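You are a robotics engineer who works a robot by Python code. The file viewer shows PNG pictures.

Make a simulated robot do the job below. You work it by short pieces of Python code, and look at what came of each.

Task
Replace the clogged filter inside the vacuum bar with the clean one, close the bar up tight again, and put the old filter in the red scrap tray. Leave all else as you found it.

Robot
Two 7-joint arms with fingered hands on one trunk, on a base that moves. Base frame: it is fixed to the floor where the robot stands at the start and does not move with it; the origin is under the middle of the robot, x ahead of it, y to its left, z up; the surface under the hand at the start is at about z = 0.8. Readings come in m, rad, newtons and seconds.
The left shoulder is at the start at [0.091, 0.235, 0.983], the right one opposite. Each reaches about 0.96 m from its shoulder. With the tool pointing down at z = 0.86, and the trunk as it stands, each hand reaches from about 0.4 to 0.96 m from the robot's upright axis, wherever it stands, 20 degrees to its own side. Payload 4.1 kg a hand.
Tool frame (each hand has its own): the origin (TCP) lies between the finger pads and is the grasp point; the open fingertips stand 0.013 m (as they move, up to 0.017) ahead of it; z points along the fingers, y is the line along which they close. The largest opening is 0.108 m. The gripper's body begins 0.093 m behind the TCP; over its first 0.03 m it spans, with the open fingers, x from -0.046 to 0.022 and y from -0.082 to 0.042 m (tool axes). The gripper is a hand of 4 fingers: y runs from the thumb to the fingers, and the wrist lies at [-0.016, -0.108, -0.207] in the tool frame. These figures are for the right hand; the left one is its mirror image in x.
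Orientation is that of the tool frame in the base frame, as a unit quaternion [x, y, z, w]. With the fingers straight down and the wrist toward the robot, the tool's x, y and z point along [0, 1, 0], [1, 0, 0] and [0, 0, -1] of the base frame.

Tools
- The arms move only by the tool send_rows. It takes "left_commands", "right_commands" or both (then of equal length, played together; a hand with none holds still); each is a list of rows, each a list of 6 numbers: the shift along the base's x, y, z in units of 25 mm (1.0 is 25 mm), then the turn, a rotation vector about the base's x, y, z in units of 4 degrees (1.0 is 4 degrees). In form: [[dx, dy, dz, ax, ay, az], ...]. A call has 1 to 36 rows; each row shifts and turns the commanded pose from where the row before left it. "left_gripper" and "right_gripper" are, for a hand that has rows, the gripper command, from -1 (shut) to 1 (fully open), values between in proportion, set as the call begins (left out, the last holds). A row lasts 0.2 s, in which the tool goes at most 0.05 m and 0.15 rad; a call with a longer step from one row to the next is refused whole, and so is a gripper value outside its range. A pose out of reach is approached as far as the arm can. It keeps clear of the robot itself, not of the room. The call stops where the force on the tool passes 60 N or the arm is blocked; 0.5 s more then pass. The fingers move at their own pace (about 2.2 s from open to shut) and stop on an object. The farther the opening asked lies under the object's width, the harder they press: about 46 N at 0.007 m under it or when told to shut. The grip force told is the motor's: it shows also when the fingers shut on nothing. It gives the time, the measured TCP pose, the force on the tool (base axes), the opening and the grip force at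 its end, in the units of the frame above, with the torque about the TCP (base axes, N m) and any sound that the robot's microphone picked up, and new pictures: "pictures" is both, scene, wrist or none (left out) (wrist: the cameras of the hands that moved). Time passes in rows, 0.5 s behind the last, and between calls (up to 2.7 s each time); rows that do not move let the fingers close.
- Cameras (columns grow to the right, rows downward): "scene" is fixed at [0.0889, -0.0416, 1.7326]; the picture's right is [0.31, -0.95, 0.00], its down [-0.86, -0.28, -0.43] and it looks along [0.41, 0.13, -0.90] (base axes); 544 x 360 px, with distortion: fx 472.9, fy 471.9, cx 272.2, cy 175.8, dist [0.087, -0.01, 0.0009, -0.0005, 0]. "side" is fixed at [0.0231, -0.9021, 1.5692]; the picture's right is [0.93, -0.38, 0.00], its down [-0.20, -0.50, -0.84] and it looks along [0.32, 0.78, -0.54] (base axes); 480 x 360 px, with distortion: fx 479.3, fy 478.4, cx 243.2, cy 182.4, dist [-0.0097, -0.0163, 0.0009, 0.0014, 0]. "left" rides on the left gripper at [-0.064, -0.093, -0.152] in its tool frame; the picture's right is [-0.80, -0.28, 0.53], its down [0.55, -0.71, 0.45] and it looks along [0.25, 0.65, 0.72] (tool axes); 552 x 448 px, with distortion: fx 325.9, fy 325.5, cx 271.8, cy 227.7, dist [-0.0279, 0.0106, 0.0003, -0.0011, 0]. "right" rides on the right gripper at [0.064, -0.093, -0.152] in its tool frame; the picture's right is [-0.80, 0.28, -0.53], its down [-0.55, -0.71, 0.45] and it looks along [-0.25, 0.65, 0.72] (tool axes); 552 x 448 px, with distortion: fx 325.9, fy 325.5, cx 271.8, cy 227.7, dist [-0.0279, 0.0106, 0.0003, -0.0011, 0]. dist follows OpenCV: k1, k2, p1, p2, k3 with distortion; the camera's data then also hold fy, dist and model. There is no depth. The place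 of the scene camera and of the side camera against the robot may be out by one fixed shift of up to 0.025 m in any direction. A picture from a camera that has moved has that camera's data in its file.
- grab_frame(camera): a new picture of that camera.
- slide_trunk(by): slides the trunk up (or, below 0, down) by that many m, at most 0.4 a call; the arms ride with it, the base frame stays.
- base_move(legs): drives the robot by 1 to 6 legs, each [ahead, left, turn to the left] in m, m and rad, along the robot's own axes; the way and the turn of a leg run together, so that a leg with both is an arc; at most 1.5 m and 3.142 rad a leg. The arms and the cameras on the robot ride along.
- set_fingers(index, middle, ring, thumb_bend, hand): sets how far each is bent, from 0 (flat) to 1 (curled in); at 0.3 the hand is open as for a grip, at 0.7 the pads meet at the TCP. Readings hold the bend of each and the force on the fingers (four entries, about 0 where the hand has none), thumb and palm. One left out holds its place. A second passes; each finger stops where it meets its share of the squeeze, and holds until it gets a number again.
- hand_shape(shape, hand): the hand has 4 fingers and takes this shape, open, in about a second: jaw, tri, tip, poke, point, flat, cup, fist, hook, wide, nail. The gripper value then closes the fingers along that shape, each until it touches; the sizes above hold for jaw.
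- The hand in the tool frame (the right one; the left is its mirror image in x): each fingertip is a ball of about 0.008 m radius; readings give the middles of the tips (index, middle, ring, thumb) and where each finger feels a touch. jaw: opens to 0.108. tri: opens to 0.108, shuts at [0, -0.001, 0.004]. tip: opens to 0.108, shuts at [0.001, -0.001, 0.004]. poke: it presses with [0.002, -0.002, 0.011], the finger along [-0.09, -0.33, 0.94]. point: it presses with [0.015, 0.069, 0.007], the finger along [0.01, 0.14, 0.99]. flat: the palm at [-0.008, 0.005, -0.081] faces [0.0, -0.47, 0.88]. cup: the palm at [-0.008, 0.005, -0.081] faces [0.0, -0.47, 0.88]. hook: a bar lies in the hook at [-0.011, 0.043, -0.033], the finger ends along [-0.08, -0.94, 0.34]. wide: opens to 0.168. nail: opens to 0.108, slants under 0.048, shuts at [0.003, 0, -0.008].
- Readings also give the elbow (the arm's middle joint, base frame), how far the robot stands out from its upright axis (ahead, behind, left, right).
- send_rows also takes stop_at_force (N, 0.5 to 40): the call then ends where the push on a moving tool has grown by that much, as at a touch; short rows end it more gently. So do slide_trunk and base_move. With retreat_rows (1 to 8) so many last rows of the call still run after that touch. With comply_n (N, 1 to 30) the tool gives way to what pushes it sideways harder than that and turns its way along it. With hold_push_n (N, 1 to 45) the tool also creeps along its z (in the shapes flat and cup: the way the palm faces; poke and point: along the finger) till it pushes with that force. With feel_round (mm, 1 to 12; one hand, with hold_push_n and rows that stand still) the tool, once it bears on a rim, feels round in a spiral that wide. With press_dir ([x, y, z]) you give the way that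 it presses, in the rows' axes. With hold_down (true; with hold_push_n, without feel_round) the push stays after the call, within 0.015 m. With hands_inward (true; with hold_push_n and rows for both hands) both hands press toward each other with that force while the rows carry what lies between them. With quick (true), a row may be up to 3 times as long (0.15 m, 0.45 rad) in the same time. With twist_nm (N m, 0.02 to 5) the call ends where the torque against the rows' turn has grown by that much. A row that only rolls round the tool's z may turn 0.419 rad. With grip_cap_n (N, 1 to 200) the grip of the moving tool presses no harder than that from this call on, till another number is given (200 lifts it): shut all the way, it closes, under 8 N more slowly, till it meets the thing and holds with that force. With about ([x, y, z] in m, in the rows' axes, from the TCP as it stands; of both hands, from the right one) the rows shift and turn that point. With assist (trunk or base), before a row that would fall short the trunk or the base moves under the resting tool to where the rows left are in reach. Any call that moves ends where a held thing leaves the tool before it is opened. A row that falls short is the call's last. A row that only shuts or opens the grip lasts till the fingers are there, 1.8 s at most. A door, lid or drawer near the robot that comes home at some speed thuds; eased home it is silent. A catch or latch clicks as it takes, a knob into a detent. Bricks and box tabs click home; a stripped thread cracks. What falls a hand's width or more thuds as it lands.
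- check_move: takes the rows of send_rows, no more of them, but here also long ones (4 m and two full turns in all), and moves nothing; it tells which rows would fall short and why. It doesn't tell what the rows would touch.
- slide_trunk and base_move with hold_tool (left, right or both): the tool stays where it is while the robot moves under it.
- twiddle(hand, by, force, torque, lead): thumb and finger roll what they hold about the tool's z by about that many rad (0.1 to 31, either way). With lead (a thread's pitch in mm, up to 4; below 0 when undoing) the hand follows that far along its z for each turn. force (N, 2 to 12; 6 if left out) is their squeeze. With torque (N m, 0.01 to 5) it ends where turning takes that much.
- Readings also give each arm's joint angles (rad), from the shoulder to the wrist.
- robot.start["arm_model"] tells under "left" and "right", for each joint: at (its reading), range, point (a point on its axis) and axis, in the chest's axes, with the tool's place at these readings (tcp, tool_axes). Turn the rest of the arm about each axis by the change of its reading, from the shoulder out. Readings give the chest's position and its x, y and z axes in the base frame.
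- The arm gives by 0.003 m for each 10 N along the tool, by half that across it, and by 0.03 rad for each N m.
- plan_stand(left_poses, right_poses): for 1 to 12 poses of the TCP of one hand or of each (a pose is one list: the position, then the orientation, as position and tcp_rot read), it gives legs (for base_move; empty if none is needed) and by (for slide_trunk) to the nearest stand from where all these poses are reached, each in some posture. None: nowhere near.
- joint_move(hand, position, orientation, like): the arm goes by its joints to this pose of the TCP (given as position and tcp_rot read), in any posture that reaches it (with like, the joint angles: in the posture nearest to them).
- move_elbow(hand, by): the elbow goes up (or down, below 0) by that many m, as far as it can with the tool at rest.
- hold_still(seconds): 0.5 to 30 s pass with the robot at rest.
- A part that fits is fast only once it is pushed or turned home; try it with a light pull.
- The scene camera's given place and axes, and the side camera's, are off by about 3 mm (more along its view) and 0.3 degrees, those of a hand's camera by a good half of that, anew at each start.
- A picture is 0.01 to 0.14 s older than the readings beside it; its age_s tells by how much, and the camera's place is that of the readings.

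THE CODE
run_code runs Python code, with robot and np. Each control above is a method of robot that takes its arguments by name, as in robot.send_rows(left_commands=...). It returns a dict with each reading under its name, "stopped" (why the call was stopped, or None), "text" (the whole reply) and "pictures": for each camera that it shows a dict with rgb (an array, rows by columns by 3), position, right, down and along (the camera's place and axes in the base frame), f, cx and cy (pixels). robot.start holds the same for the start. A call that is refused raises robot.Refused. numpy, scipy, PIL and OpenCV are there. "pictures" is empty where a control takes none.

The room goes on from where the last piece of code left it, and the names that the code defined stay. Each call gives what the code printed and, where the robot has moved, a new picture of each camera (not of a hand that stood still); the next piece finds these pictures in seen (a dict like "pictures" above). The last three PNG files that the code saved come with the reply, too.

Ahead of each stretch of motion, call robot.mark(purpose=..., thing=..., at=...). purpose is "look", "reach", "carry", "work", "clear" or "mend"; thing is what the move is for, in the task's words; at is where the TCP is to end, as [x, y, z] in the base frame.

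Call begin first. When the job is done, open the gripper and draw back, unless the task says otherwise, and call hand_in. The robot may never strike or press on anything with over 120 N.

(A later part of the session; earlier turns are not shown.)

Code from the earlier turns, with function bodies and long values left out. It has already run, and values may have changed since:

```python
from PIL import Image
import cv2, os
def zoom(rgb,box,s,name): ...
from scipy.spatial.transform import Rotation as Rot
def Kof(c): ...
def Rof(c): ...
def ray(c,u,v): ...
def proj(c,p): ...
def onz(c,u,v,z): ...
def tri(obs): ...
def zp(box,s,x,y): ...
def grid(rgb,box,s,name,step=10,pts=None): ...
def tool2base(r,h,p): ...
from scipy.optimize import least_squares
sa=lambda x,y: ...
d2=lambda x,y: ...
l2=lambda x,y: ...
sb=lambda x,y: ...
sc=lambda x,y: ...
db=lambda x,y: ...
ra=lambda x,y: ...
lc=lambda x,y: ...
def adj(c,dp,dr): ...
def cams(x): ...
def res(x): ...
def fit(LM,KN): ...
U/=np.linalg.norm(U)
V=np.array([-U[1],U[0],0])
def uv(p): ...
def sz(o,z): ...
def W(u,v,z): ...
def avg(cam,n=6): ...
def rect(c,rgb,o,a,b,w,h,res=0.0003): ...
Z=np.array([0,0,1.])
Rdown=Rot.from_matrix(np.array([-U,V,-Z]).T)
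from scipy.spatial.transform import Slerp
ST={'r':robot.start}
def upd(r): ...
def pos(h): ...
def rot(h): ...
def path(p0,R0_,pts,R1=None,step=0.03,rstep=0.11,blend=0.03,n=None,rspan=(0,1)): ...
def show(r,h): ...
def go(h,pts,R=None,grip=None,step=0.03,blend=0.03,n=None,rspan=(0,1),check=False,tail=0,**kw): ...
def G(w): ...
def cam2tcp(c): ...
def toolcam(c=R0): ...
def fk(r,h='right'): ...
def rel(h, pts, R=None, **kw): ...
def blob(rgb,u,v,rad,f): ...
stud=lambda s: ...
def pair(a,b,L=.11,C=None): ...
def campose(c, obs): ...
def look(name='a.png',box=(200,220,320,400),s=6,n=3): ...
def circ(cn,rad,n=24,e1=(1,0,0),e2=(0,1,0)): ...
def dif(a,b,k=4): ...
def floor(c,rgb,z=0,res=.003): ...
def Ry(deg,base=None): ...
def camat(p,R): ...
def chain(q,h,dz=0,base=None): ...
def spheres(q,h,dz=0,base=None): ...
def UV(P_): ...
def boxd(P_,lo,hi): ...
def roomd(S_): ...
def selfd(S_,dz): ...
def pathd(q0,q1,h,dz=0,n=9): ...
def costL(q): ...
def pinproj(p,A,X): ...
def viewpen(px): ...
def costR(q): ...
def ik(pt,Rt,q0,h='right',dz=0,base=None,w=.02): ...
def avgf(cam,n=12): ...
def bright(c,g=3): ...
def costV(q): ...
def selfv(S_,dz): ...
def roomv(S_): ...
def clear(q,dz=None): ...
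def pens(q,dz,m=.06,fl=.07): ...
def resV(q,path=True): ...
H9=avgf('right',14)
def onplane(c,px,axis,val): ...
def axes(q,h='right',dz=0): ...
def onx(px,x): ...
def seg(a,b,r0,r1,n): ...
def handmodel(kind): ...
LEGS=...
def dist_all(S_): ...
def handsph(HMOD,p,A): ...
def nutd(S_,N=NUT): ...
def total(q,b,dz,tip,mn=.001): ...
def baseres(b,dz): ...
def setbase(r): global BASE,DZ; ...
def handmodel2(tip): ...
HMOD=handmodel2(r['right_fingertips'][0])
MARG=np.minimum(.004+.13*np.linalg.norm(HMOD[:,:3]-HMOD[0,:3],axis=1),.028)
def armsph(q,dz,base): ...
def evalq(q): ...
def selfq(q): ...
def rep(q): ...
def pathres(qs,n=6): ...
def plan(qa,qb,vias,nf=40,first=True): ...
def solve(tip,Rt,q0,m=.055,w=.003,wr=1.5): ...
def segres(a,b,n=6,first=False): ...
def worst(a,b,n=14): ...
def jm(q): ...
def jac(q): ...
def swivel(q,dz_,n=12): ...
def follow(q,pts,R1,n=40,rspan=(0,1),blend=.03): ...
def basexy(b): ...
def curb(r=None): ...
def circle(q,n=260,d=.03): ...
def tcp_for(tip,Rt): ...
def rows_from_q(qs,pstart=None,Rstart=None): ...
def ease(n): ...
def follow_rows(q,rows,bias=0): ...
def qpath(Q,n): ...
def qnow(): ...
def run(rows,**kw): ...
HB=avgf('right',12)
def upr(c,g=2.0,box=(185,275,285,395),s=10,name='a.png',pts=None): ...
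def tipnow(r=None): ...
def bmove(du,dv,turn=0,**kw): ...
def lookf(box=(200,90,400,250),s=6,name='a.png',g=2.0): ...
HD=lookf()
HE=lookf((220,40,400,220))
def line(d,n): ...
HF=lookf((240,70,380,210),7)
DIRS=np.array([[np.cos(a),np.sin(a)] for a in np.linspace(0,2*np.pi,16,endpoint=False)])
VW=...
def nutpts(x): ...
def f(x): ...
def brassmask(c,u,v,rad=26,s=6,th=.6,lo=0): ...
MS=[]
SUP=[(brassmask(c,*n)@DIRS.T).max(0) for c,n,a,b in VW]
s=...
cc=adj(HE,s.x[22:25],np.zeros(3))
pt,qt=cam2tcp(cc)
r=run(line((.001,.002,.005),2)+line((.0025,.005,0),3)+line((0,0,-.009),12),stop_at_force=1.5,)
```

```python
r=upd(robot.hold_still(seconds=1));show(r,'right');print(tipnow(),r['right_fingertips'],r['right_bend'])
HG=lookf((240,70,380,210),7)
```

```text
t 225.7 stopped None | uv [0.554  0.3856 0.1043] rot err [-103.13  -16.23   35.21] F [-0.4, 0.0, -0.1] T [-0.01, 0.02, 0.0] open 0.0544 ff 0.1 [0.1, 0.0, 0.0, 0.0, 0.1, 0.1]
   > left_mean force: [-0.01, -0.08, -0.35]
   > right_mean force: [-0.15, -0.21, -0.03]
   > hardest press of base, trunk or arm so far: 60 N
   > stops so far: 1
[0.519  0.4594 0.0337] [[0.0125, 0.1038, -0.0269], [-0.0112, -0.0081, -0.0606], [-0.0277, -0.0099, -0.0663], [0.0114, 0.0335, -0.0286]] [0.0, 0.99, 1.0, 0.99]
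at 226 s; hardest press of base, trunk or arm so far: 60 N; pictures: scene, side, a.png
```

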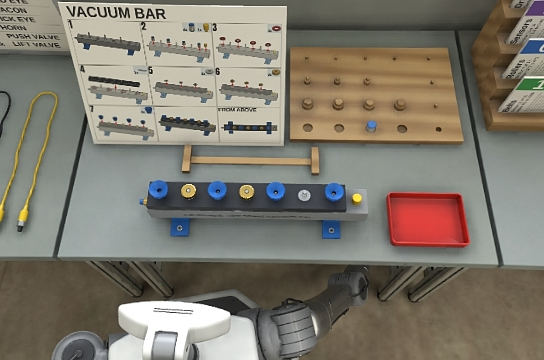

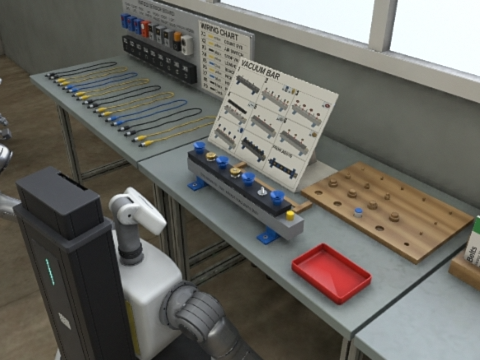

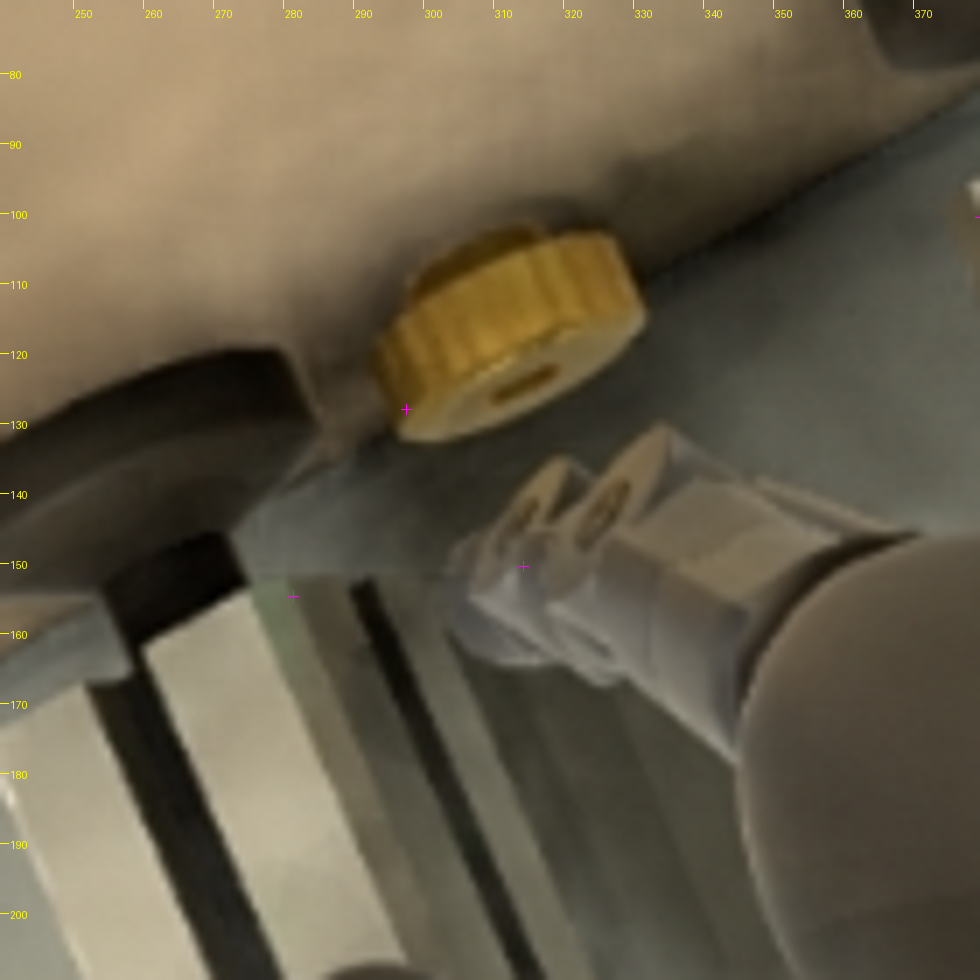

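```python
c=HG;pt,qt=cam2tcp(c);tipc=uv(pt+qt.apply(ST['r']['right_fingertips'][0]));print('tip',tipc,'tip px',onplane(c,(312.5,154),1,tipc[1]))
SUP1=(brassmask(c,312,117)@DIRS.T).max(0)
def flatpts(x,R_=.0133):
    a=np.linspace(0,2*np.pi,40,endpoint=False);return np.array([W(x[0]+R_*np.cos(k),x[1]+R_*np.sin(k),x[2]-dz) for k in a for dz in(0,x[3])])
for z in(.013,.015,.017):
    p=onplane(c,(314.6,124.3),2,z);a=onplane(c,(297,131),2,z);b=onplane(c,(331.7,115),2,z);print(z,p,np.linalg.norm(a-b))
for v in(.44,.45,.46):
    print(v,onplane(c,(314.6,124.3),1,v),onplane(c,(308,104.5),1,v-.006))
p0=pos('right');rows=path(p0,rot('right'),[p0-.015*Z-.012*U,p0-.015*Z-.075*V-.02*U,p0-.015*Z-.10*V-.26*U],n=30)
for q in follow_rows(qnow(),rows,0)[::3]: print('  ',q.round(2),rep(q))
```

```text
tip [0.5175 0.4602 0.032 ] tip px [0.5198 0.4602 0.0335]
0.013 [0.5135 0.4724 0.013 ] 0.027111877993428103
0.015 [0.5109 0.4637 0.015 ] 0.026113282118900457
0.017 [0.5083 0.455  0.017 ] 0.025114686244372655
0.44 [0.5038 0.44   0.0205] [0.5009 0.434  0.0092]
0.45 [0.5068 0.45   0.0182] [0.5038 0.444  0.0062]
0.46 [0.5098 0.46   0.0159] [0.5067 0.454  0.0033]
   [ 0.26  0.58  0.14  0.6  -1.7  -0.49  0.27] {'tip': [0.522, 0.459, 0.034], 'el': [0.28, -0.04, 0.27], 'hand': np.float64(-0.0029), 'arm': np.float64(0.037), 'own': np.float64(0.079)}
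   [ 0.27  0.58  0.13  0.57 -1.72 -0.5   0.3 ] {'tip': [0.516, 0.459, 0.026], 'el': [0.28, -0.04, 0.27], 'hand': np.float64(0.0028), 'arm': np.float64(0.042), 'own': np.float64(0.079)}
   [ 0.19  0.54  0.16  0.68 -1.68 -0.51  0.23] {'tip': [0.508, 0.436, 0.019], 'el': [0.27, -0.07, 0.25], 'hand': np.float64(0.0107), 'arm': np.float64(0.035), 'own': np.float64(0.057)}
   [ 0.07  0.49  0.22  0.87 -1.62 -0.51  0.11] {'tip': [0.5, 0.396, 0.019], 'el': [0.27, -0.12, 0.24], 'hand': np.float64(0.0106), 'arm': np.float64(0.03), 'own': np.float64(0.039)}
   [ 0.02  0.4   0.24  1.01 -1.57 -0.54 -0.03] {'tip': [0.463, 0.38, 0.019], 'el': [0.24, -0.14, 0.22], 'hand': np.float64(0.0106), 'arm': np.float64(0.025), 'own': np.float64(0.014)}
   [ 0.01  0.32  0.24  1.09 -1.55 -0.58 -0.13] {'tip': [0.422, 0.376, 0.019], 'el': [0.22, -0.15, 0.21], 'hand': np.float64(0.0106), 'arm': np.float64(0.022), 'own': np.float64(-0.009)}
   [-0.    0.24  0.23  1.16 -1.55 -0.62 -0.19] {'tip': [0.38, 0.371, 0.019], 'el': [0.19, -0.16, 0.2], 'hand': np.float64(0.0106), 'arm': np.float64(0.021), 'own': np.float64(-0.028)}
   [-0.01  0.17  0.2   1.21 -1.57 -0.67 -0.24] {'tip': [0.339, 0.367, 0.019], 'el': [0.16, -0.17, 0.19], 'hand': np.float64(0.0106), 'arm': np.float64(0.02), 'own': np.float64(-0.05)}
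   [-0.01  0.11  0.18  1.25 -1.59 -0.71 -0.27] {'tip': [0.298, 0.363, 0.019], 'el': [0.14, -0.18, 0.19], 'hand': np.float64(0.0106), 'arm': np.float64(0.019), 'own': np.float64(-0.075)}
   [-0.01  0.07  0.16  1.26 -1.62 -0.74 -0.29] {'tip': [0.271, 0.36, 0.019], 'el': [0.12, -0.18, 0.19], 'hand': np.float64(0.0106), 'arm': np.float64(0.019), 'own': np.float64(-0.091)}
   [-0.01  0.06  0.15  1.26 -1.62 -0.76 -0.29] {'tip': [0.262, 0.359, 0.019], 'el': [0.12, -0.18, 0.18], 'hand': np.float64(0.0106), 'arm': np.float64(0.019), 'own': np.float64(-0.097)}
at 226 s; hardest press of base, trunk or arm so far: 60 N; pictures: none, as the robot has not moved
```

```python
r=run(line((-.0085,.004,-.004),3)+line((0,0,-.012),12),stop_at_force=1.5);print(tipnow(),r.get('right_touch'),r['right_fingertips'][0])
HH=lookf((240,70,380,210),7)
```

```text
t 229.2 stopped stopped in row 15 (right hand): the force on the tool changed by as much as was asked; the commanded pose now lies on the row's line, as far along as the tool got | uv [0.5439 0.3887 0.0926] rot err [-103.11  -16.42   34.92] F [0.1, 0.3, 2.6] T [0.13, -0.19, -0.03] open 0.0545 ff 1.4 [2.3, 0.1, 0.0, 0.0, 0.0, 0.0]
   > right_touch: [[0.0183, 0.1093, -0.0289], -, -, -]
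   > right joints allow a turn about the tool's z of: [0.349, 0.0]
   > hardest press of base, trunk or arm so far: 60 N
   > stops so far: 1
   > stopped in row 15 (right hand): the force on the tool changed by as much as was asked; the commanded pose now lies on the row's line, as far along as the tool got
[ 0.293  0.583  0.096  0.525 -1.74  -0.52   0.36 ] {'tip': [0.512, 0.463, 0.02], 'el': [0.27, -0.03, 0.27], 'hand': np.float64(0.007), 'arm': np.float64(0.042), 'own': np.float64(0.084)}
[0.5102 0.4627 0.0223] [[0.0183, 0.1093, -0.0289], None, None, None] [0.0131, 0.1035, -0.0257]
at 231 s; hardest press of base, trunk or arm so far: 60 N; pictures: scene, right, side, a.png
```

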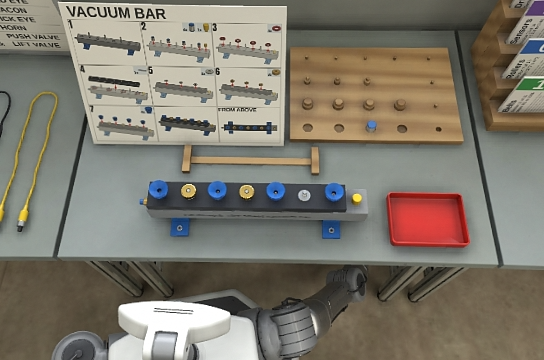

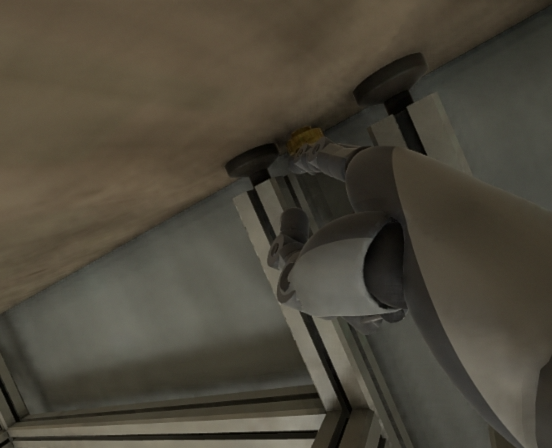

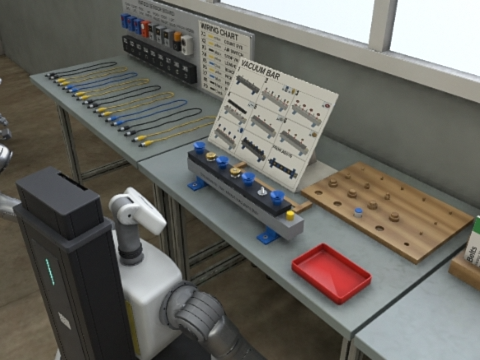

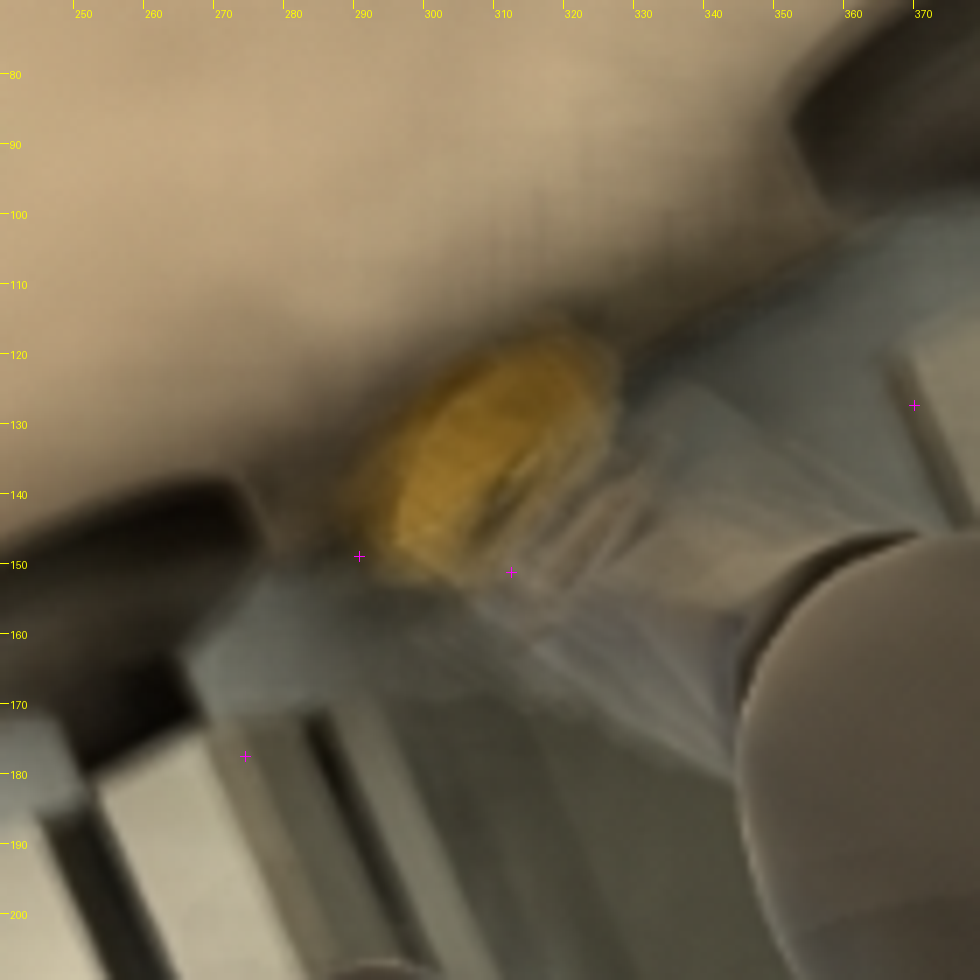

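```python
r=upd(robot.hold_still(seconds=.6));show(r,'right');print(tipnow(),r['right_fingertips'][0],r['right_bend'],r.get('right_touch'))
HH=lookf((260,90,360,190),10)
```

```text
t 231.7 stopped None | uv [0.5438 0.3887 0.0916] rot err [-103.05  -16.13   35.11] F [0.4, -1.3, 0.9] T [0.03, -0.05, -0.04] open 0.0541 ff 0.3 [0.9, 0.0, 0.0, 0.1, 0.0, 0.0]
   > left_mean force: [-0.24, -0.28, -0.52]
   > right_mean force: [-0.19, -0.44, 0.4]
   > right_touch: [[0.0173, 0.1102, -0.0273], -, -, -]
   > hardest press of base, trunk or arm so far: 60 N
   > stops so far: 1
[0.5098 0.4628 0.0221] [0.0118, 0.1033, -0.0257] [0.01, 0.99, 1.0, 0.99] [[0.0173, 0.1102, -0.0273], None, None, None]
at 232 s; hardest press of base, trunk or arm so far: 60 N; pictures: scene, right, side, a.png
```

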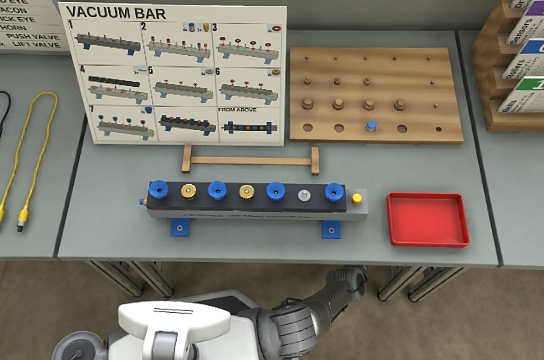

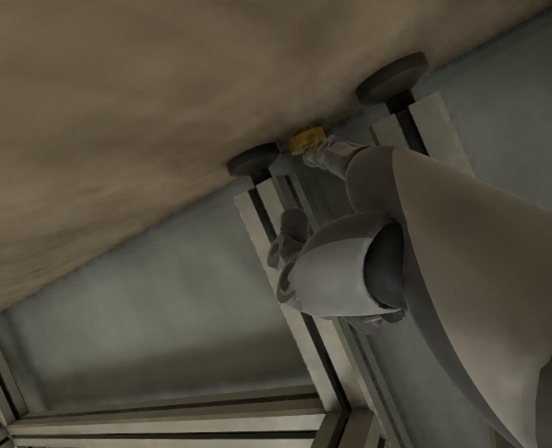

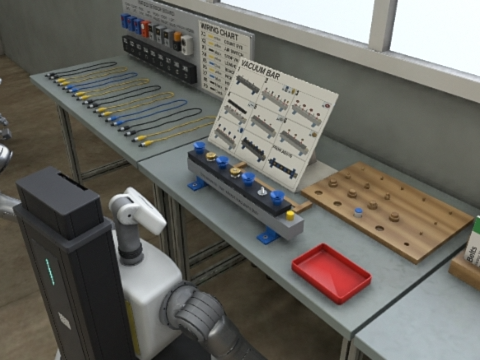

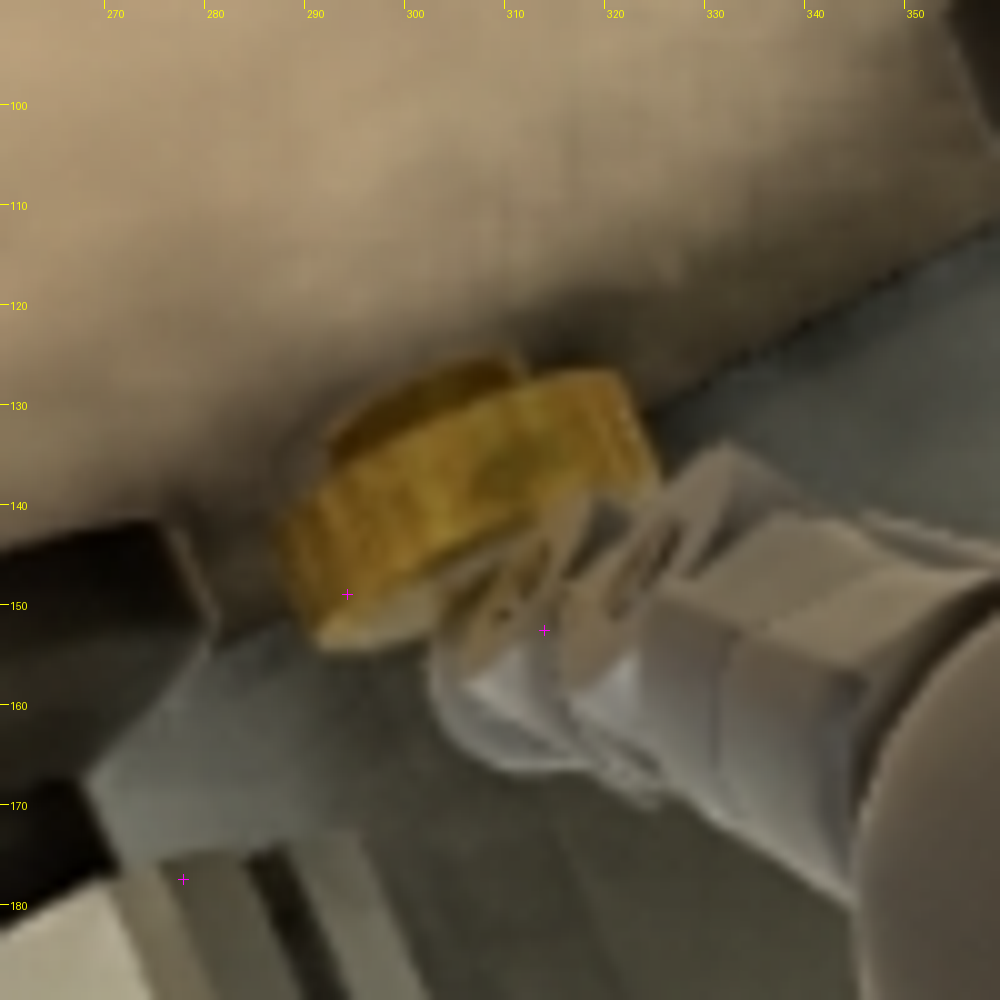

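```python
r=run(line((-.006,-.035,0),10),hold_push_n=2,press_dir=[0,0,-1]);print(tipnow(),r.get('right_touch'),r['right_fingertips'][0])
r=upd(robot.hold_still(seconds=.5));print(r['right_finger forces'])
HI=lookf((240,70,380,210),7)
```

```text
t 234.0 stopped None | uv [0.5377 0.3538 0.0885] rot err [-103.21  -16.25   35.16] F [-0.9, 0.4, -0.2] T [0.0, -0.03, 0.03] open 0.0533 ff 0.0 [0.1, 0.1, 0.0, 0.0, 0.0, 0.0]
   > right joints allow a turn about the tool's z of: [0.698, 0.0]
   > hardest press of base, trunk or arm so far: 60 N
   > stops so far: 1
[ 0.169  0.538  0.159  0.717 -1.66  -0.515  0.211] {'tip': [0.507, 0.428, 0.017], 'el': [0.27, -0.08, 0.25], 'hand': np.float64(0.009), 'arm': np.float64(0.033), 'own': np.float64(0.054)}
[0.5037 0.4279 0.019 ] None [0.0118, 0.1033, -0.0257]
[0.0, 0.1, 0.1, 0.0, 0.0, 0.1]
at 235 s; hardest press of base, trunk or arm so far: 60 N; pictures: scene, right, side, a.png
```

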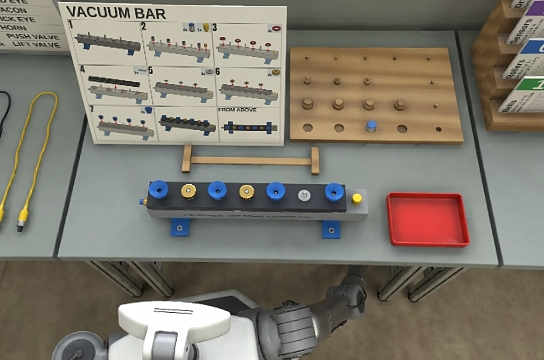

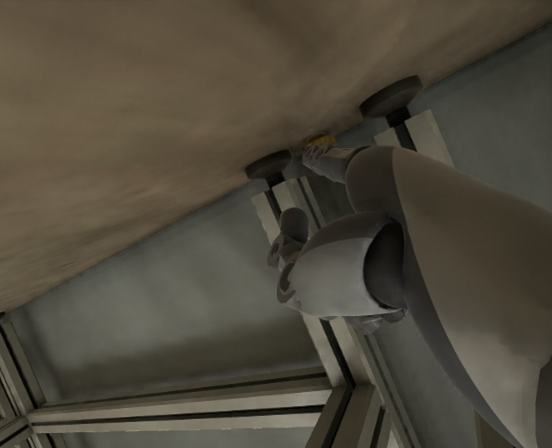

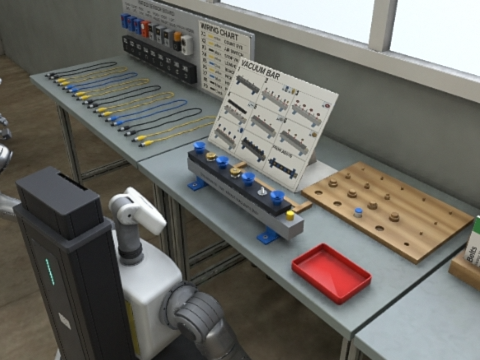

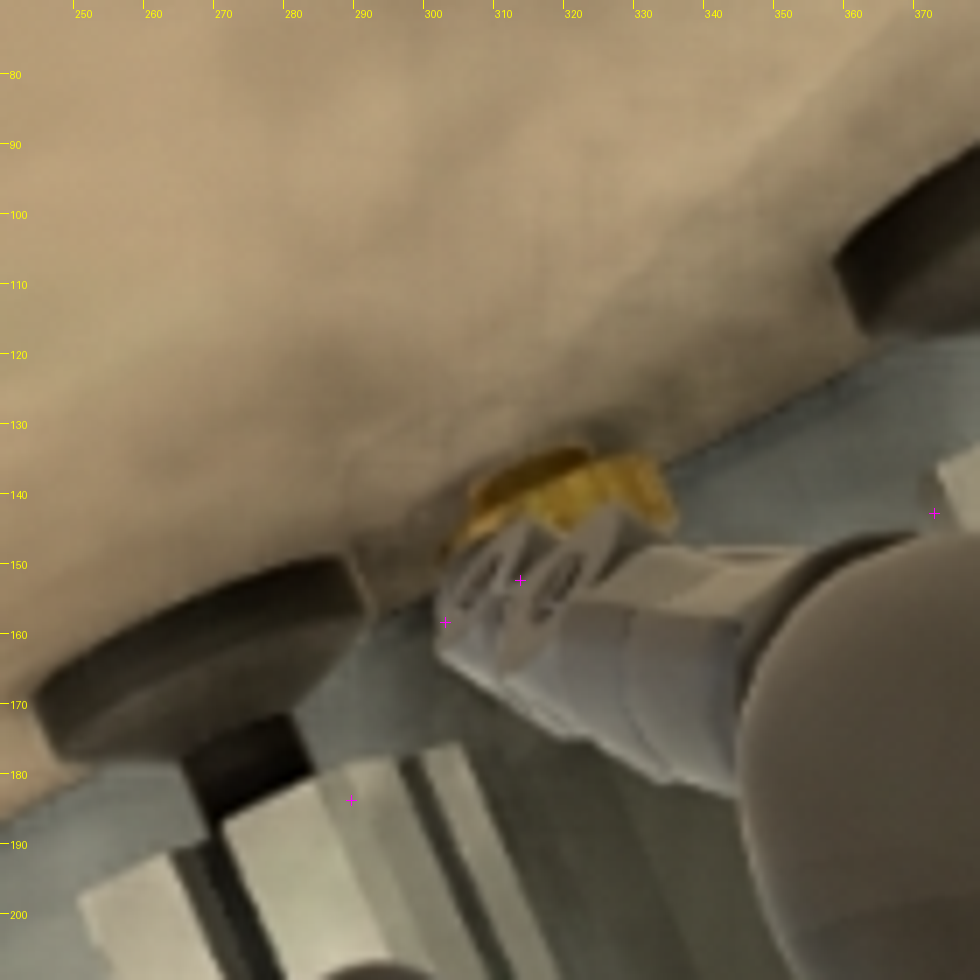

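```python
c=HI
print('nut hub bottom',onplane(c,(315.5,137.5),2,.003),onplane(c,(321,147),2,.014))
def fingerpts(b):
    k=b/.27;a=np.radians(np.array([32,36,38])+k*np.array([19,33,30]));p=np.array([.022,-.080]);o=[p]
    for L,t in zip((.045,.025,.028),a): p=p+L*np.array([np.cos(t),np.sin(t)]);o.append(p)
    return [np.r_[.012,x] for x in o]
print(fingerpts(0)[3],fingerpts(.27)[3])
def handmodel3(b):
    M,Pp,Dp,T=fingerpts(b);H=seg(T,Dp,.008,.009,4)+seg((Dp+Pp)/2,Pp,.009,.0105,2)+seg(Pp+(M-Pp)*.2,M,.0105,.013,5)
    return np.vstack([H,handmodel('flat')[11:]])
NFL=np.array([.509,.463]);HM0=HMOD
for bend in(0,.08,.16):
  for rollmax in(50,65):
    HMOD=handmodel3(bend);fdir=HMOD[0,:3]-HMOD[3,:3];fdir/=np.linalg.norm(fdir);pal=np.array([0,-fdir[2],fdir[1]])
    def geo(A):
        d=A@fdir;n=A@pal;al=np.arcsin(-d[2]);az=np.arctan2(d@U,d@V);dn=-Z+d*d[2];dn/=np.linalg.norm(dn);return al,az,np.arccos(np.clip(n@dn,-1,1))
    def f(q):
        Sa_,Sh,p,A=evalq(q);al,az,ro=geo(A);T=np.r_[NFL+.017*np.array([np.sin(az),np.cos(az)]),.018]
        return np.r_[3*(UV(Sh[:1])[0]-T),np.maximum(0,MARG*.7-dist_all(Sh))[1:],.7*np.maximum(0,.035-dist_all(Sa_)),.1*max(0,ro-np.radians(rollmax)),.012*(al-.7),.002*(q-qnow())]
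    b=curb();BASE=basexy(b+[.01,.0,0])
    s=least_squares(f,qnow()+[0,0,0,0,.6,0,.2]);Sa_,Sh,p,A=evalq(s.x);d=dist_all(Sh);k=np.argsort(d)[:5]
    print(bend,rollmax,np.degrees(geo(A)).round(),s.x.round(2),rep(s.x),k,d[k].round(4),d[-5:].round(3),np.degrees((Rot.from_matrix(A)*Rdown.inv()).as_rotvec()).round(1))
    globals()['SOL_%d_%d'%(bend*100,rollmax)]=(s.x,Rot.from_matrix(A))
HMOD=HM0;setbase(ST['r'])
```

```text
nut hub bottom [0.505  0.4574 0.003 ] [0.4995 0.4428 0.014 ]
[ 0.012   0.1025 -0.0242] [0.012  0.0698 0.0043]
0 50 [23. 37. 52.] [ 0.41  0.4   0.55  0.59 -1.03 -0.44  0.36] {'tip': [0.52, 0.476, 0.019], 'el': [0.22, 0.0, 0.26], 'hand': np.float64(0.0023), 'arm': np.float64(0.066), 'own': np.float64(0.076)} [ 0  1 27  8 26] [0.0023 0.0044 0.0051 0.0065 0.0081] [0.032 0.017 0.019 0.034 0.076] [-45.2 -12.5  -8.6]
0 65 [22. 35. 65.] [ 0.39  0.43  0.48  0.56 -1.17 -0.41  0.36] {'tip': [0.519, 0.477, 0.018], 'el': [0.24, -0.0, 0.26], 'hand': np.float64(0.0035), 'arm': np.float64(0.057), 'own': np.float64(0.076)} [ 0  1 25  8  2] [0.0035 0.005  0.0091 0.0093 0.0095] [0.034 0.019 0.021 0.027 0.069] [-55.4 -14.    0.6]
0.08 50 [25. 39. 52.] [ 0.37  0.43  0.51  0.57 -1.15 -0.31  0.57] {'tip': [0.52, 0.476, 0.019], 'el': [0.24, -0.01, 0.26], 'hand': np.float64(0.0015), 'arm': np.float64(0.053), 'own': np.float64(0.073)} [ 0  1 27  8  9] [0.0015 0.0039 0.0052 0.0057 0.0074] [0.039 0.021 0.017 0.027 0.068] [-42.9 -18.5  -6.5]
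0.08 65 [23. 38. 62.] [ 0.34  0.47  0.42  0.55 -1.32 -0.29  0.66] {'tip': [0.519, 0.476, 0.018], 'el': [0.25, -0.02, 0.26], 'hand': np.float64(0.0022), 'arm': np.float64(0.048), 'own': np.float64(0.075)} [ 0  1  8 21 25] [0.0022 0.0045 0.0076 0.0079 0.0082] [0.041 0.024 0.019 0.019 0.061] [-50.9 -19.9   0.8]
0.16 50 [26. 40. 51.] [ 0.31  0.54  0.3   0.52 -1.49 -0.2   1.18] {'tip': [0.52, 0.475, 0.019], 'el': [0.28, -0.03, 0.27], 'hand': np.float64(0.0009), 'arm': np.float64(0.043), 'own': np.float64(0.081)} [ 0  1 27  8 21] [0.0009 0.0037 0.0056 0.0058 0.0068] [0.046 0.028 0.017 0.019 0.06 ] [-39.7 -24.7  -4.2]
0.16 65 [26. 41. 56.] [ 0.31  0.54  0.29  0.52 -1.49 -0.22  1.11] {'tip': [0.521, 0.475, 0.019], 'el': [0.28, -0.03, 0.27], 'hand': np.float64(0.0006), 'arm': np.float64(0.042), 'own': np.float64(0.081)} [ 0  1 21  8  9] [0.0006 0.0037 0.0055 0.0056 0.0075] [0.045 0.027 0.017 0.017 0.059] [-43.5 -24.5  -1.4]
at 235 s; hardest press of base, trunk or arm so far: 60 N; pictures: none, as the robot has not moved
```

```python
RK=Slerp([0,1],Rot.concatenate([SOL_0_50[1],SOL_0_65[1]]))(.5)
def tiprows(tips,R1=None,n=None,step=.01):
    # rows that lead the index tip along tips (bar frame) while the hand turns to R1
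    tl=np.array(ST['r']['right_fingertips'][0]);Rc=rot('right');P_=tool2base(ST['r'],'right',tl)
    rr=path(P_,Rc,[W(*t) for t in tips],R1,n=n,step=step,rstep=.08,blend=.01);out=[];prev=P_-Rc.apply(tl)
    for row in rr:
        P_=P_+np.array(row[:3])*.025;Rc=Rot.from_rotvec(np.array(row[3:])*np.radians(4))*Rc;t=P_-Rc.apply(tl)
        out.append(np.r_[(t-prev)/.025,row[3:]].tolist());prev=t
    return out
rows=tiprows([(.490,.425,.034)],RK)
qs=follow_rows(qnow(),rows)
for q in qs[::3]+qs[-1:]: print('  ',q.round(2),rep(q))
for T in[(.505,.455,.028),(.515,.472,.026),(.515,.472,.017)]:
    q=follow(qs[-1],[tcp_for(T,RK)],RK,n=8)[-1];d=dist_all(evalq(q)[1]);k=np.argsort(d)[:5];print(q.round(2),rep(q),k,d[k].round(4),d[-5:].round(3))
print(robot.check_move(right_commands=rows)['text'])
```

```text
[ 0.17  0.54  0.16  0.72 -1.66 -0.52  0.21] {'tip': [0.506, 0.429, 0.018], 'el': [0.27, -0.08, 0.25], 'hand': np.float64(0.0097), 'arm': np.float64(0.033), 'own': np.float64(0.054)}
   [ 0.17  0.52  0.19  0.73 -1.62 -0.51  0.21] {'tip': [0.505, 0.429, 0.019], 'el': [0.27, -0.08, 0.25], 'hand': np.float64(0.0105), 'arm': np.float64(0.034), 'own': np.float64(0.049)}
   [ 0.18  0.46  0.28  0.78 -1.5  -0.49  0.19] {'tip': [0.502, 0.428, 0.021], 'el': [0.25, -0.08, 0.24], 'hand': np.float64(0.0129), 'arm': np.float64(0.037), 'own': np.float64(0.038)}
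   [ 0.2   0.4   0.38  0.82 -1.35 -0.48  0.15] {'tip': [0.499, 0.428, 0.024], 'el': [0.23, -0.07, 0.23], 'hand': np.float64(0.0155), 'arm': np.float64(0.044), 'own': np.float64(0.029)}
   [ 0.22  0.34  0.48  0.88 -1.17 -0.48  0.09] {'tip': [0.496, 0.427, 0.026], 'el': [0.21, -0.07, 0.23], 'hand': np.float64(0.0182), 'arm': np.float64(0.054), 'own': np.float64(0.023)}
   [ 0.25  0.29  0.55  0.93 -0.97 -0.51  0.02] {'tip': [0.492, 0.427, 0.029], 'el': [0.19, -0.06, 0.22], 'hand': np.float64(0.0162), 'arm': np.float64(0.069), 'own': np.float64(0.019)}
   [ 0.26  0.27  0.58  0.97 -0.86 -0.53 -0.  ] {'tip': [0.49, 0.426, 0.031], 'el': [0.19, -0.06, 0.22], 'hand': np.float64(0.0147), 'arm': np.float64(0.079), 'own': np.float64(0.017)}
   [ 0.26  0.27  0.58  0.97 -0.85 -0.53 -0.  ] {'tip': [0.49, 0.426, 0.031], 'el': [0.19, -0.06, 0.22], 'hand': np.float64(0.0146), 'arm': np.float64(0.079), 'own': np.float64(0.017)}
[ 0.35  0.34  0.59  0.78 -0.95 -0.47  0.12] {'tip': [0.505, 0.455, 0.028], 'el': [0.2, -0.03, 0.24], 'hand': np.float64(0.0094), 'arm': np.float64(0.074), 'own': np.float64(0.049)} [6 5 7 0 4] [0.0094 0.0112 0.0115 0.014  0.0155] [0.024 0.018 0.027 0.041 0.083]
[ 0.4   0.4   0.57  0.63 -1.05 -0.43  0.25] {'tip': [0.515, 0.472, 0.026], 'el': [0.22, -0.0, 0.26], 'hand': np.float64(0.0044), 'arm': np.float64(0.071), 'own': np.float64(0.073)} [0 8 1 7 9] [0.0044 0.0076 0.008  0.0106 0.0108] [0.024 0.013 0.019 0.039 0.081]
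[ 0.4   0.42  0.56  0.57 -1.13 -0.4   0.35] {'tip': [0.515, 0.472, 0.017], 'el': [0.22, -0.0, 0.26], 'hand': np.float64(0.0044), 'arm': np.float64(0.061), 'own': np.float64(0.077)} [ 0  8  1 27  7] [0.0044 0.0076 0.008  0.0085 0.0106] [0.033 0.02  0.023 0.03  0.072]
every row is in reach
right fingertips at the last pose, as now bent (base frame): [[0.957, -0.224, 0.034], [0.845, -0.235, 0.074], [0.845, -0.24, 0.091], [0.889, -0.237, 0.037]]
at 235 s; hardest press of base, trunk or arm so far: 60 N; pictures: scene, side
```

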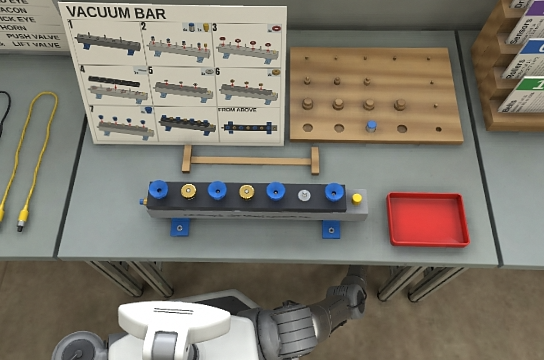

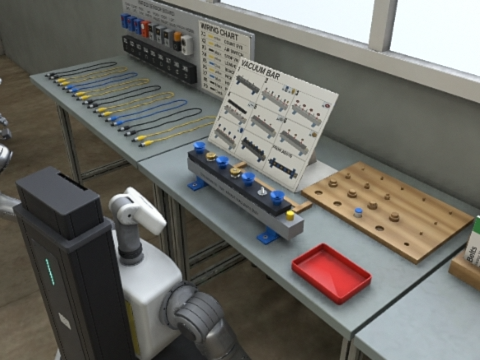

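```python
rows=tiprows([(.496,.432,.033)],RK)
r=run(rows,stop_at_force=4);print(tipnow())
HJ=lookf((230,80,390,220),7)
```

```text
t 238.7 stopped None | uv [0.5141 0.3285 0.026 ] rot err [-50.67 -13.15  -3.9 ] F [0.0, 0.2, -0.1] T [0.0, 0.0, -0.01] open 0.054 ff 0.0 [0.0, 0.0, 0.0, 0.0, 0.1, 0.0]
   > right joints allow a turn about the tool's z of: [0.0, -1.571]
   > hardest press of base, trunk or arm so far: 60 N
   > stops so far: 1
[ 0.279  0.3    0.567  0.915 -0.876 -0.52   0.042] {'tip': [0.495, 0.434, 0.03], 'el': [0.19, -0.05, 0.23], 'hand': np.float64(0.014), 'arm': np.float64(0.077), 'own': np.float64(0.026)}
[0.4944 0.4336 0.0319]
at 239 s; hardest press of base, trunk or arm so far: 60 N; pictures: scene, right, side, a.png
```

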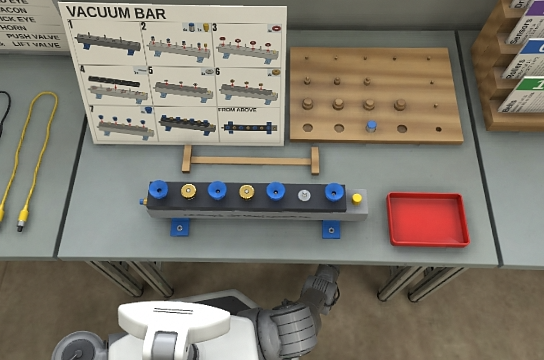

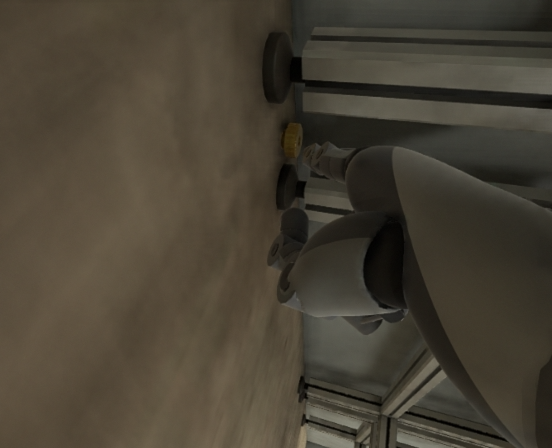

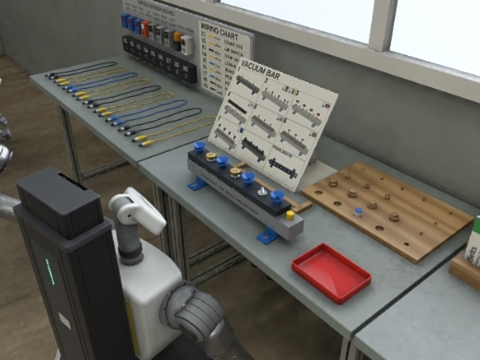

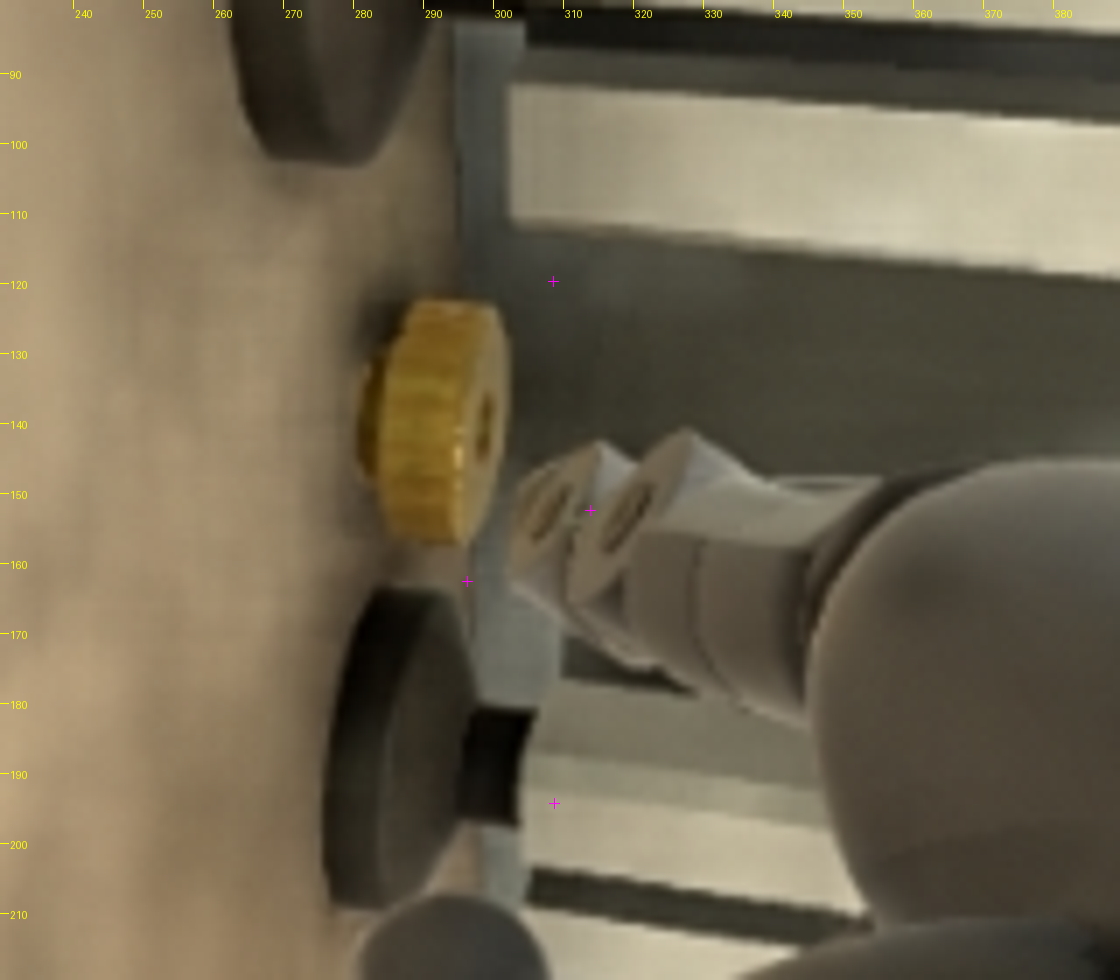

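```python
LEGS[0]=([.425,.4315,0],[.465,.473,.8]);LEGS[1]=([.53,.4315,0],[.57,.473,.8])
c=HJ;pt,qt=cam2tcp(c);tipc=uv(pt+qt.apply(ST['r']['right_fingertips'][0]));print('tip',tipc,onplane(c,(313,155),1,tipc[1]))
for v in(.45,.46,.47,.48):
    p=onplane(c,(298.7,140.3),1,v);o,d=ray(c,298.7,140.3);rg=np.linalg.norm(W(*p)-o);ang=np.arccos(ray(c,297,122.3)[1]@ray(c,293,157.4)[1])
    print(p,'dia',round(rg*ang,4),'hub bottom',onplane(c,(280.5,141),1,v-.006)[2].round(4))
print(uv(tri([(HJ,298.7,140.3),(HG,314.6,124.3)])[0]),uv(tri([(HJ,283,140),(HI,316.3,137.5)])[0]))
print('leg1',onplane(c,(302.5,111),1,.4325),'leg2',onplane(c,(304,191),1,.4325))
```

```text
tip [0.4942 0.4356 0.0317] [0.4965 0.4356 0.031 ]
[0.4957 0.45   0.0172] dia 0.0257 hub bottom 0.0047
[0.5031 0.46   0.0146] dia 0.027 hub bottom 0.0015
[0.5105 0.47   0.0121] dia 0.0283 hub bottom -0.0018
[0.5178 0.48   0.0095] dia 0.0296 hub bottom -0.0051
[0.5144 0.4755 0.0115] [0.5055 0.4614 0.0019]
leg1 [0.4603 0.4325 0.0247] leg2 [0.5306 0.4325 0.0247]
at 239 s; hardest press of base, trunk or arm so far: 60 N; pictures: none, as the robot has not moved
```

```python
r=run(line((.019,.041,-.003),9)+line((0,0,-.014),12),stop_at_force=1.5);print(tipnow(),r.get('right_touch'),r['right_fingertips'][0])
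r=upd(robot.hold_still(seconds=.6));print(r['right_finger forces'],r.get('right_touch'),r['right_fingertips'][0],r['right_mean force'])
HK=lookf((250,90,370,210),8)
```

```text
t 243.4 stopped None | uv [0.5337 0.3683 0.0107] rot err [-50.12 -13.49  -4.27] F [0.1, 0.2, 0.4] T [0.05, -0.12, 0.07] open 0.0571 ff 0.5 [1.1, 0.0, 0.1, 0.1, 0.1, 0.1]
   > right_touch: [[0.017, 0.1057, -0.0255], -, -, -]
   > right joints allow a turn about the tool's z of: [0.0, 0.0]
   > hardest press of base, trunk or arm so far: 60 N
   > stops so far: 1
[ 0.403  0.436  0.504  0.531 -1.147 -0.4    0.442] {'tip': [0.514, 0.474, 0.013], 'el': [0.23, -0.0, 0.27], 'hand': np.float64(0.0039), 'arm': np.float64(0.056), 'own': np.float64(0.08)}
[0.5104 0.4764 0.0195] [[0.017, 0.1057, -0.0255], None, None, None] [0.013, 0.106, -0.0299]
[5.6, 0.0, 0.0, 0.1, 0.1, 0.0] [[0.016, 0.101, -0.0205], None, None, None] [0.0126, 0.1022, -0.0236] [0.6, 1.04, 3.6]
at 244 s; hardest press of base, trunk or arm so far: 60 N; pictures: scene, right, side, a.png
```

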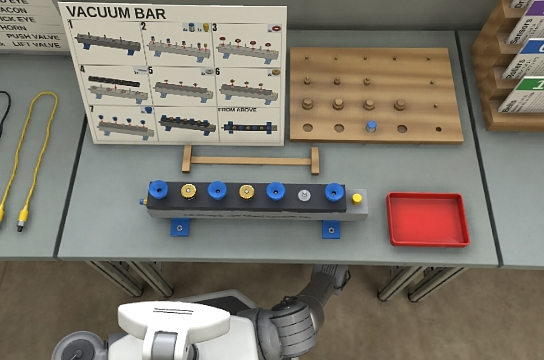

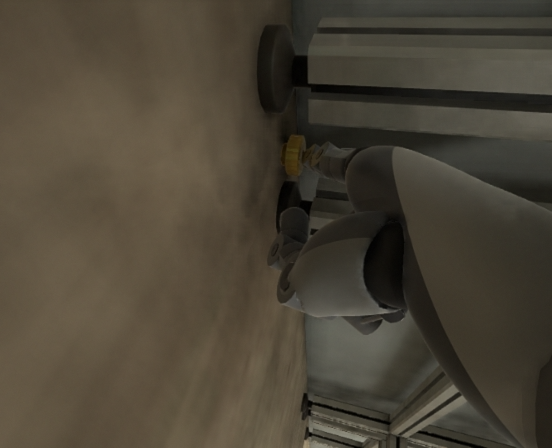

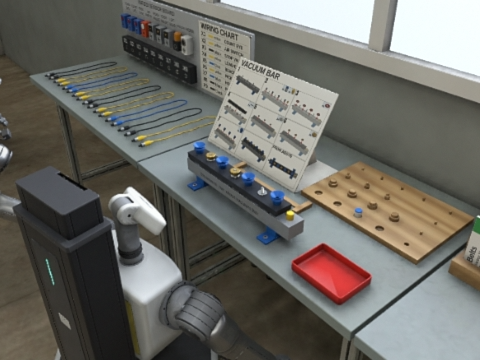

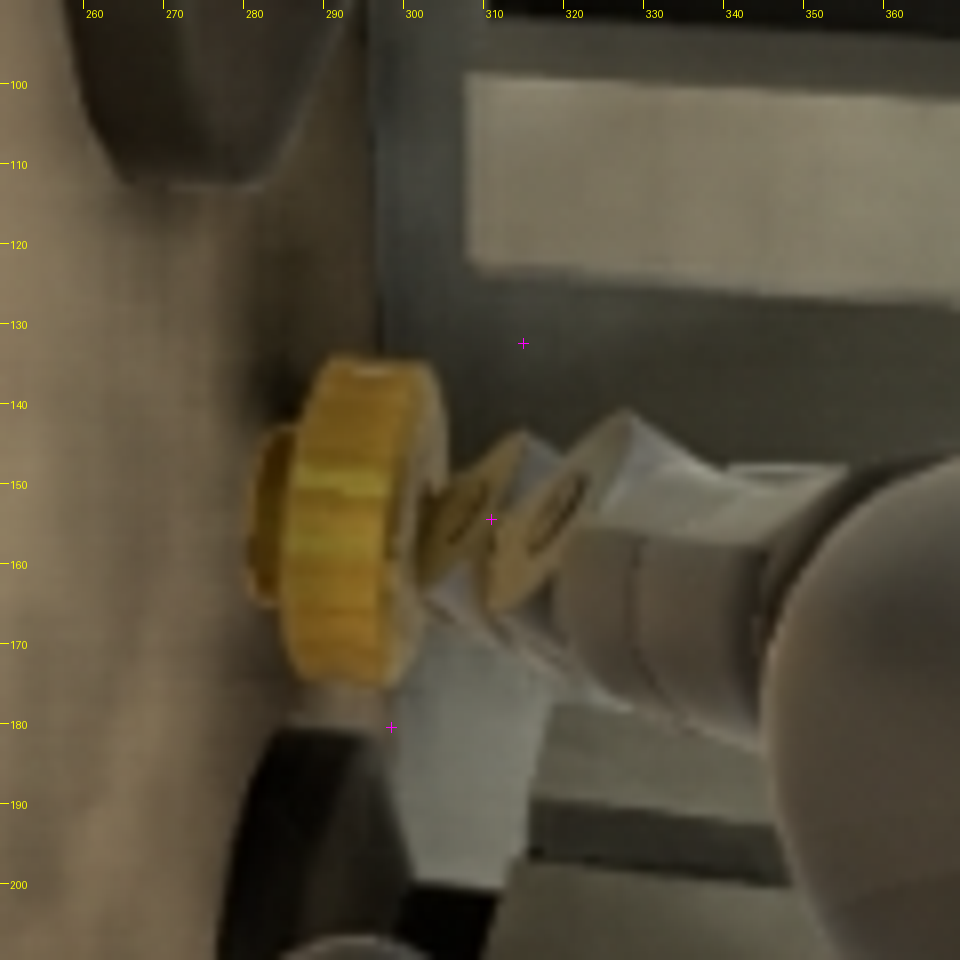

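```python
r=run(line((-.012,-.025,0),10),stop_at_force=12);print(tipnow(),r.get('right_touch'),r['right_fingertips'][0])
HL=lookf((250,90,370,210),8)
```

```text
t 246.5 stopped None | uv [0.5217 0.3446 0.0096] rot err [-50.17 -13.33  -4.01] F [-0.2, 0.2, -0.6] T [-0.07, -0.01, 0.0] open 0.0526 ff 0.0 [0.1, 0.0, 0.1, 0.0, 0.0, 0.1]
   > right joints allow a turn about the tool's z of: [0.0, 0.0]
   > hardest press of base, trunk or arm so far: 60 N
   > stops so far: 1
[ 0.325  0.356  0.546  0.733 -1.012 -0.449  0.239] {'tip': [0.503, 0.449, 0.013], 'el': [0.21, -0.03, 0.24], 'hand': np.float64(0.0041), 'arm': np.float64(0.057), 'own': np.float64(0.048)}
[0.5031 0.4478 0.0172] None [0.0103, 0.1016, -0.0252]
at 247 s; hardest press of base, trunk or arm so far: 60 N; pictures: scene, right, side, a.png
```

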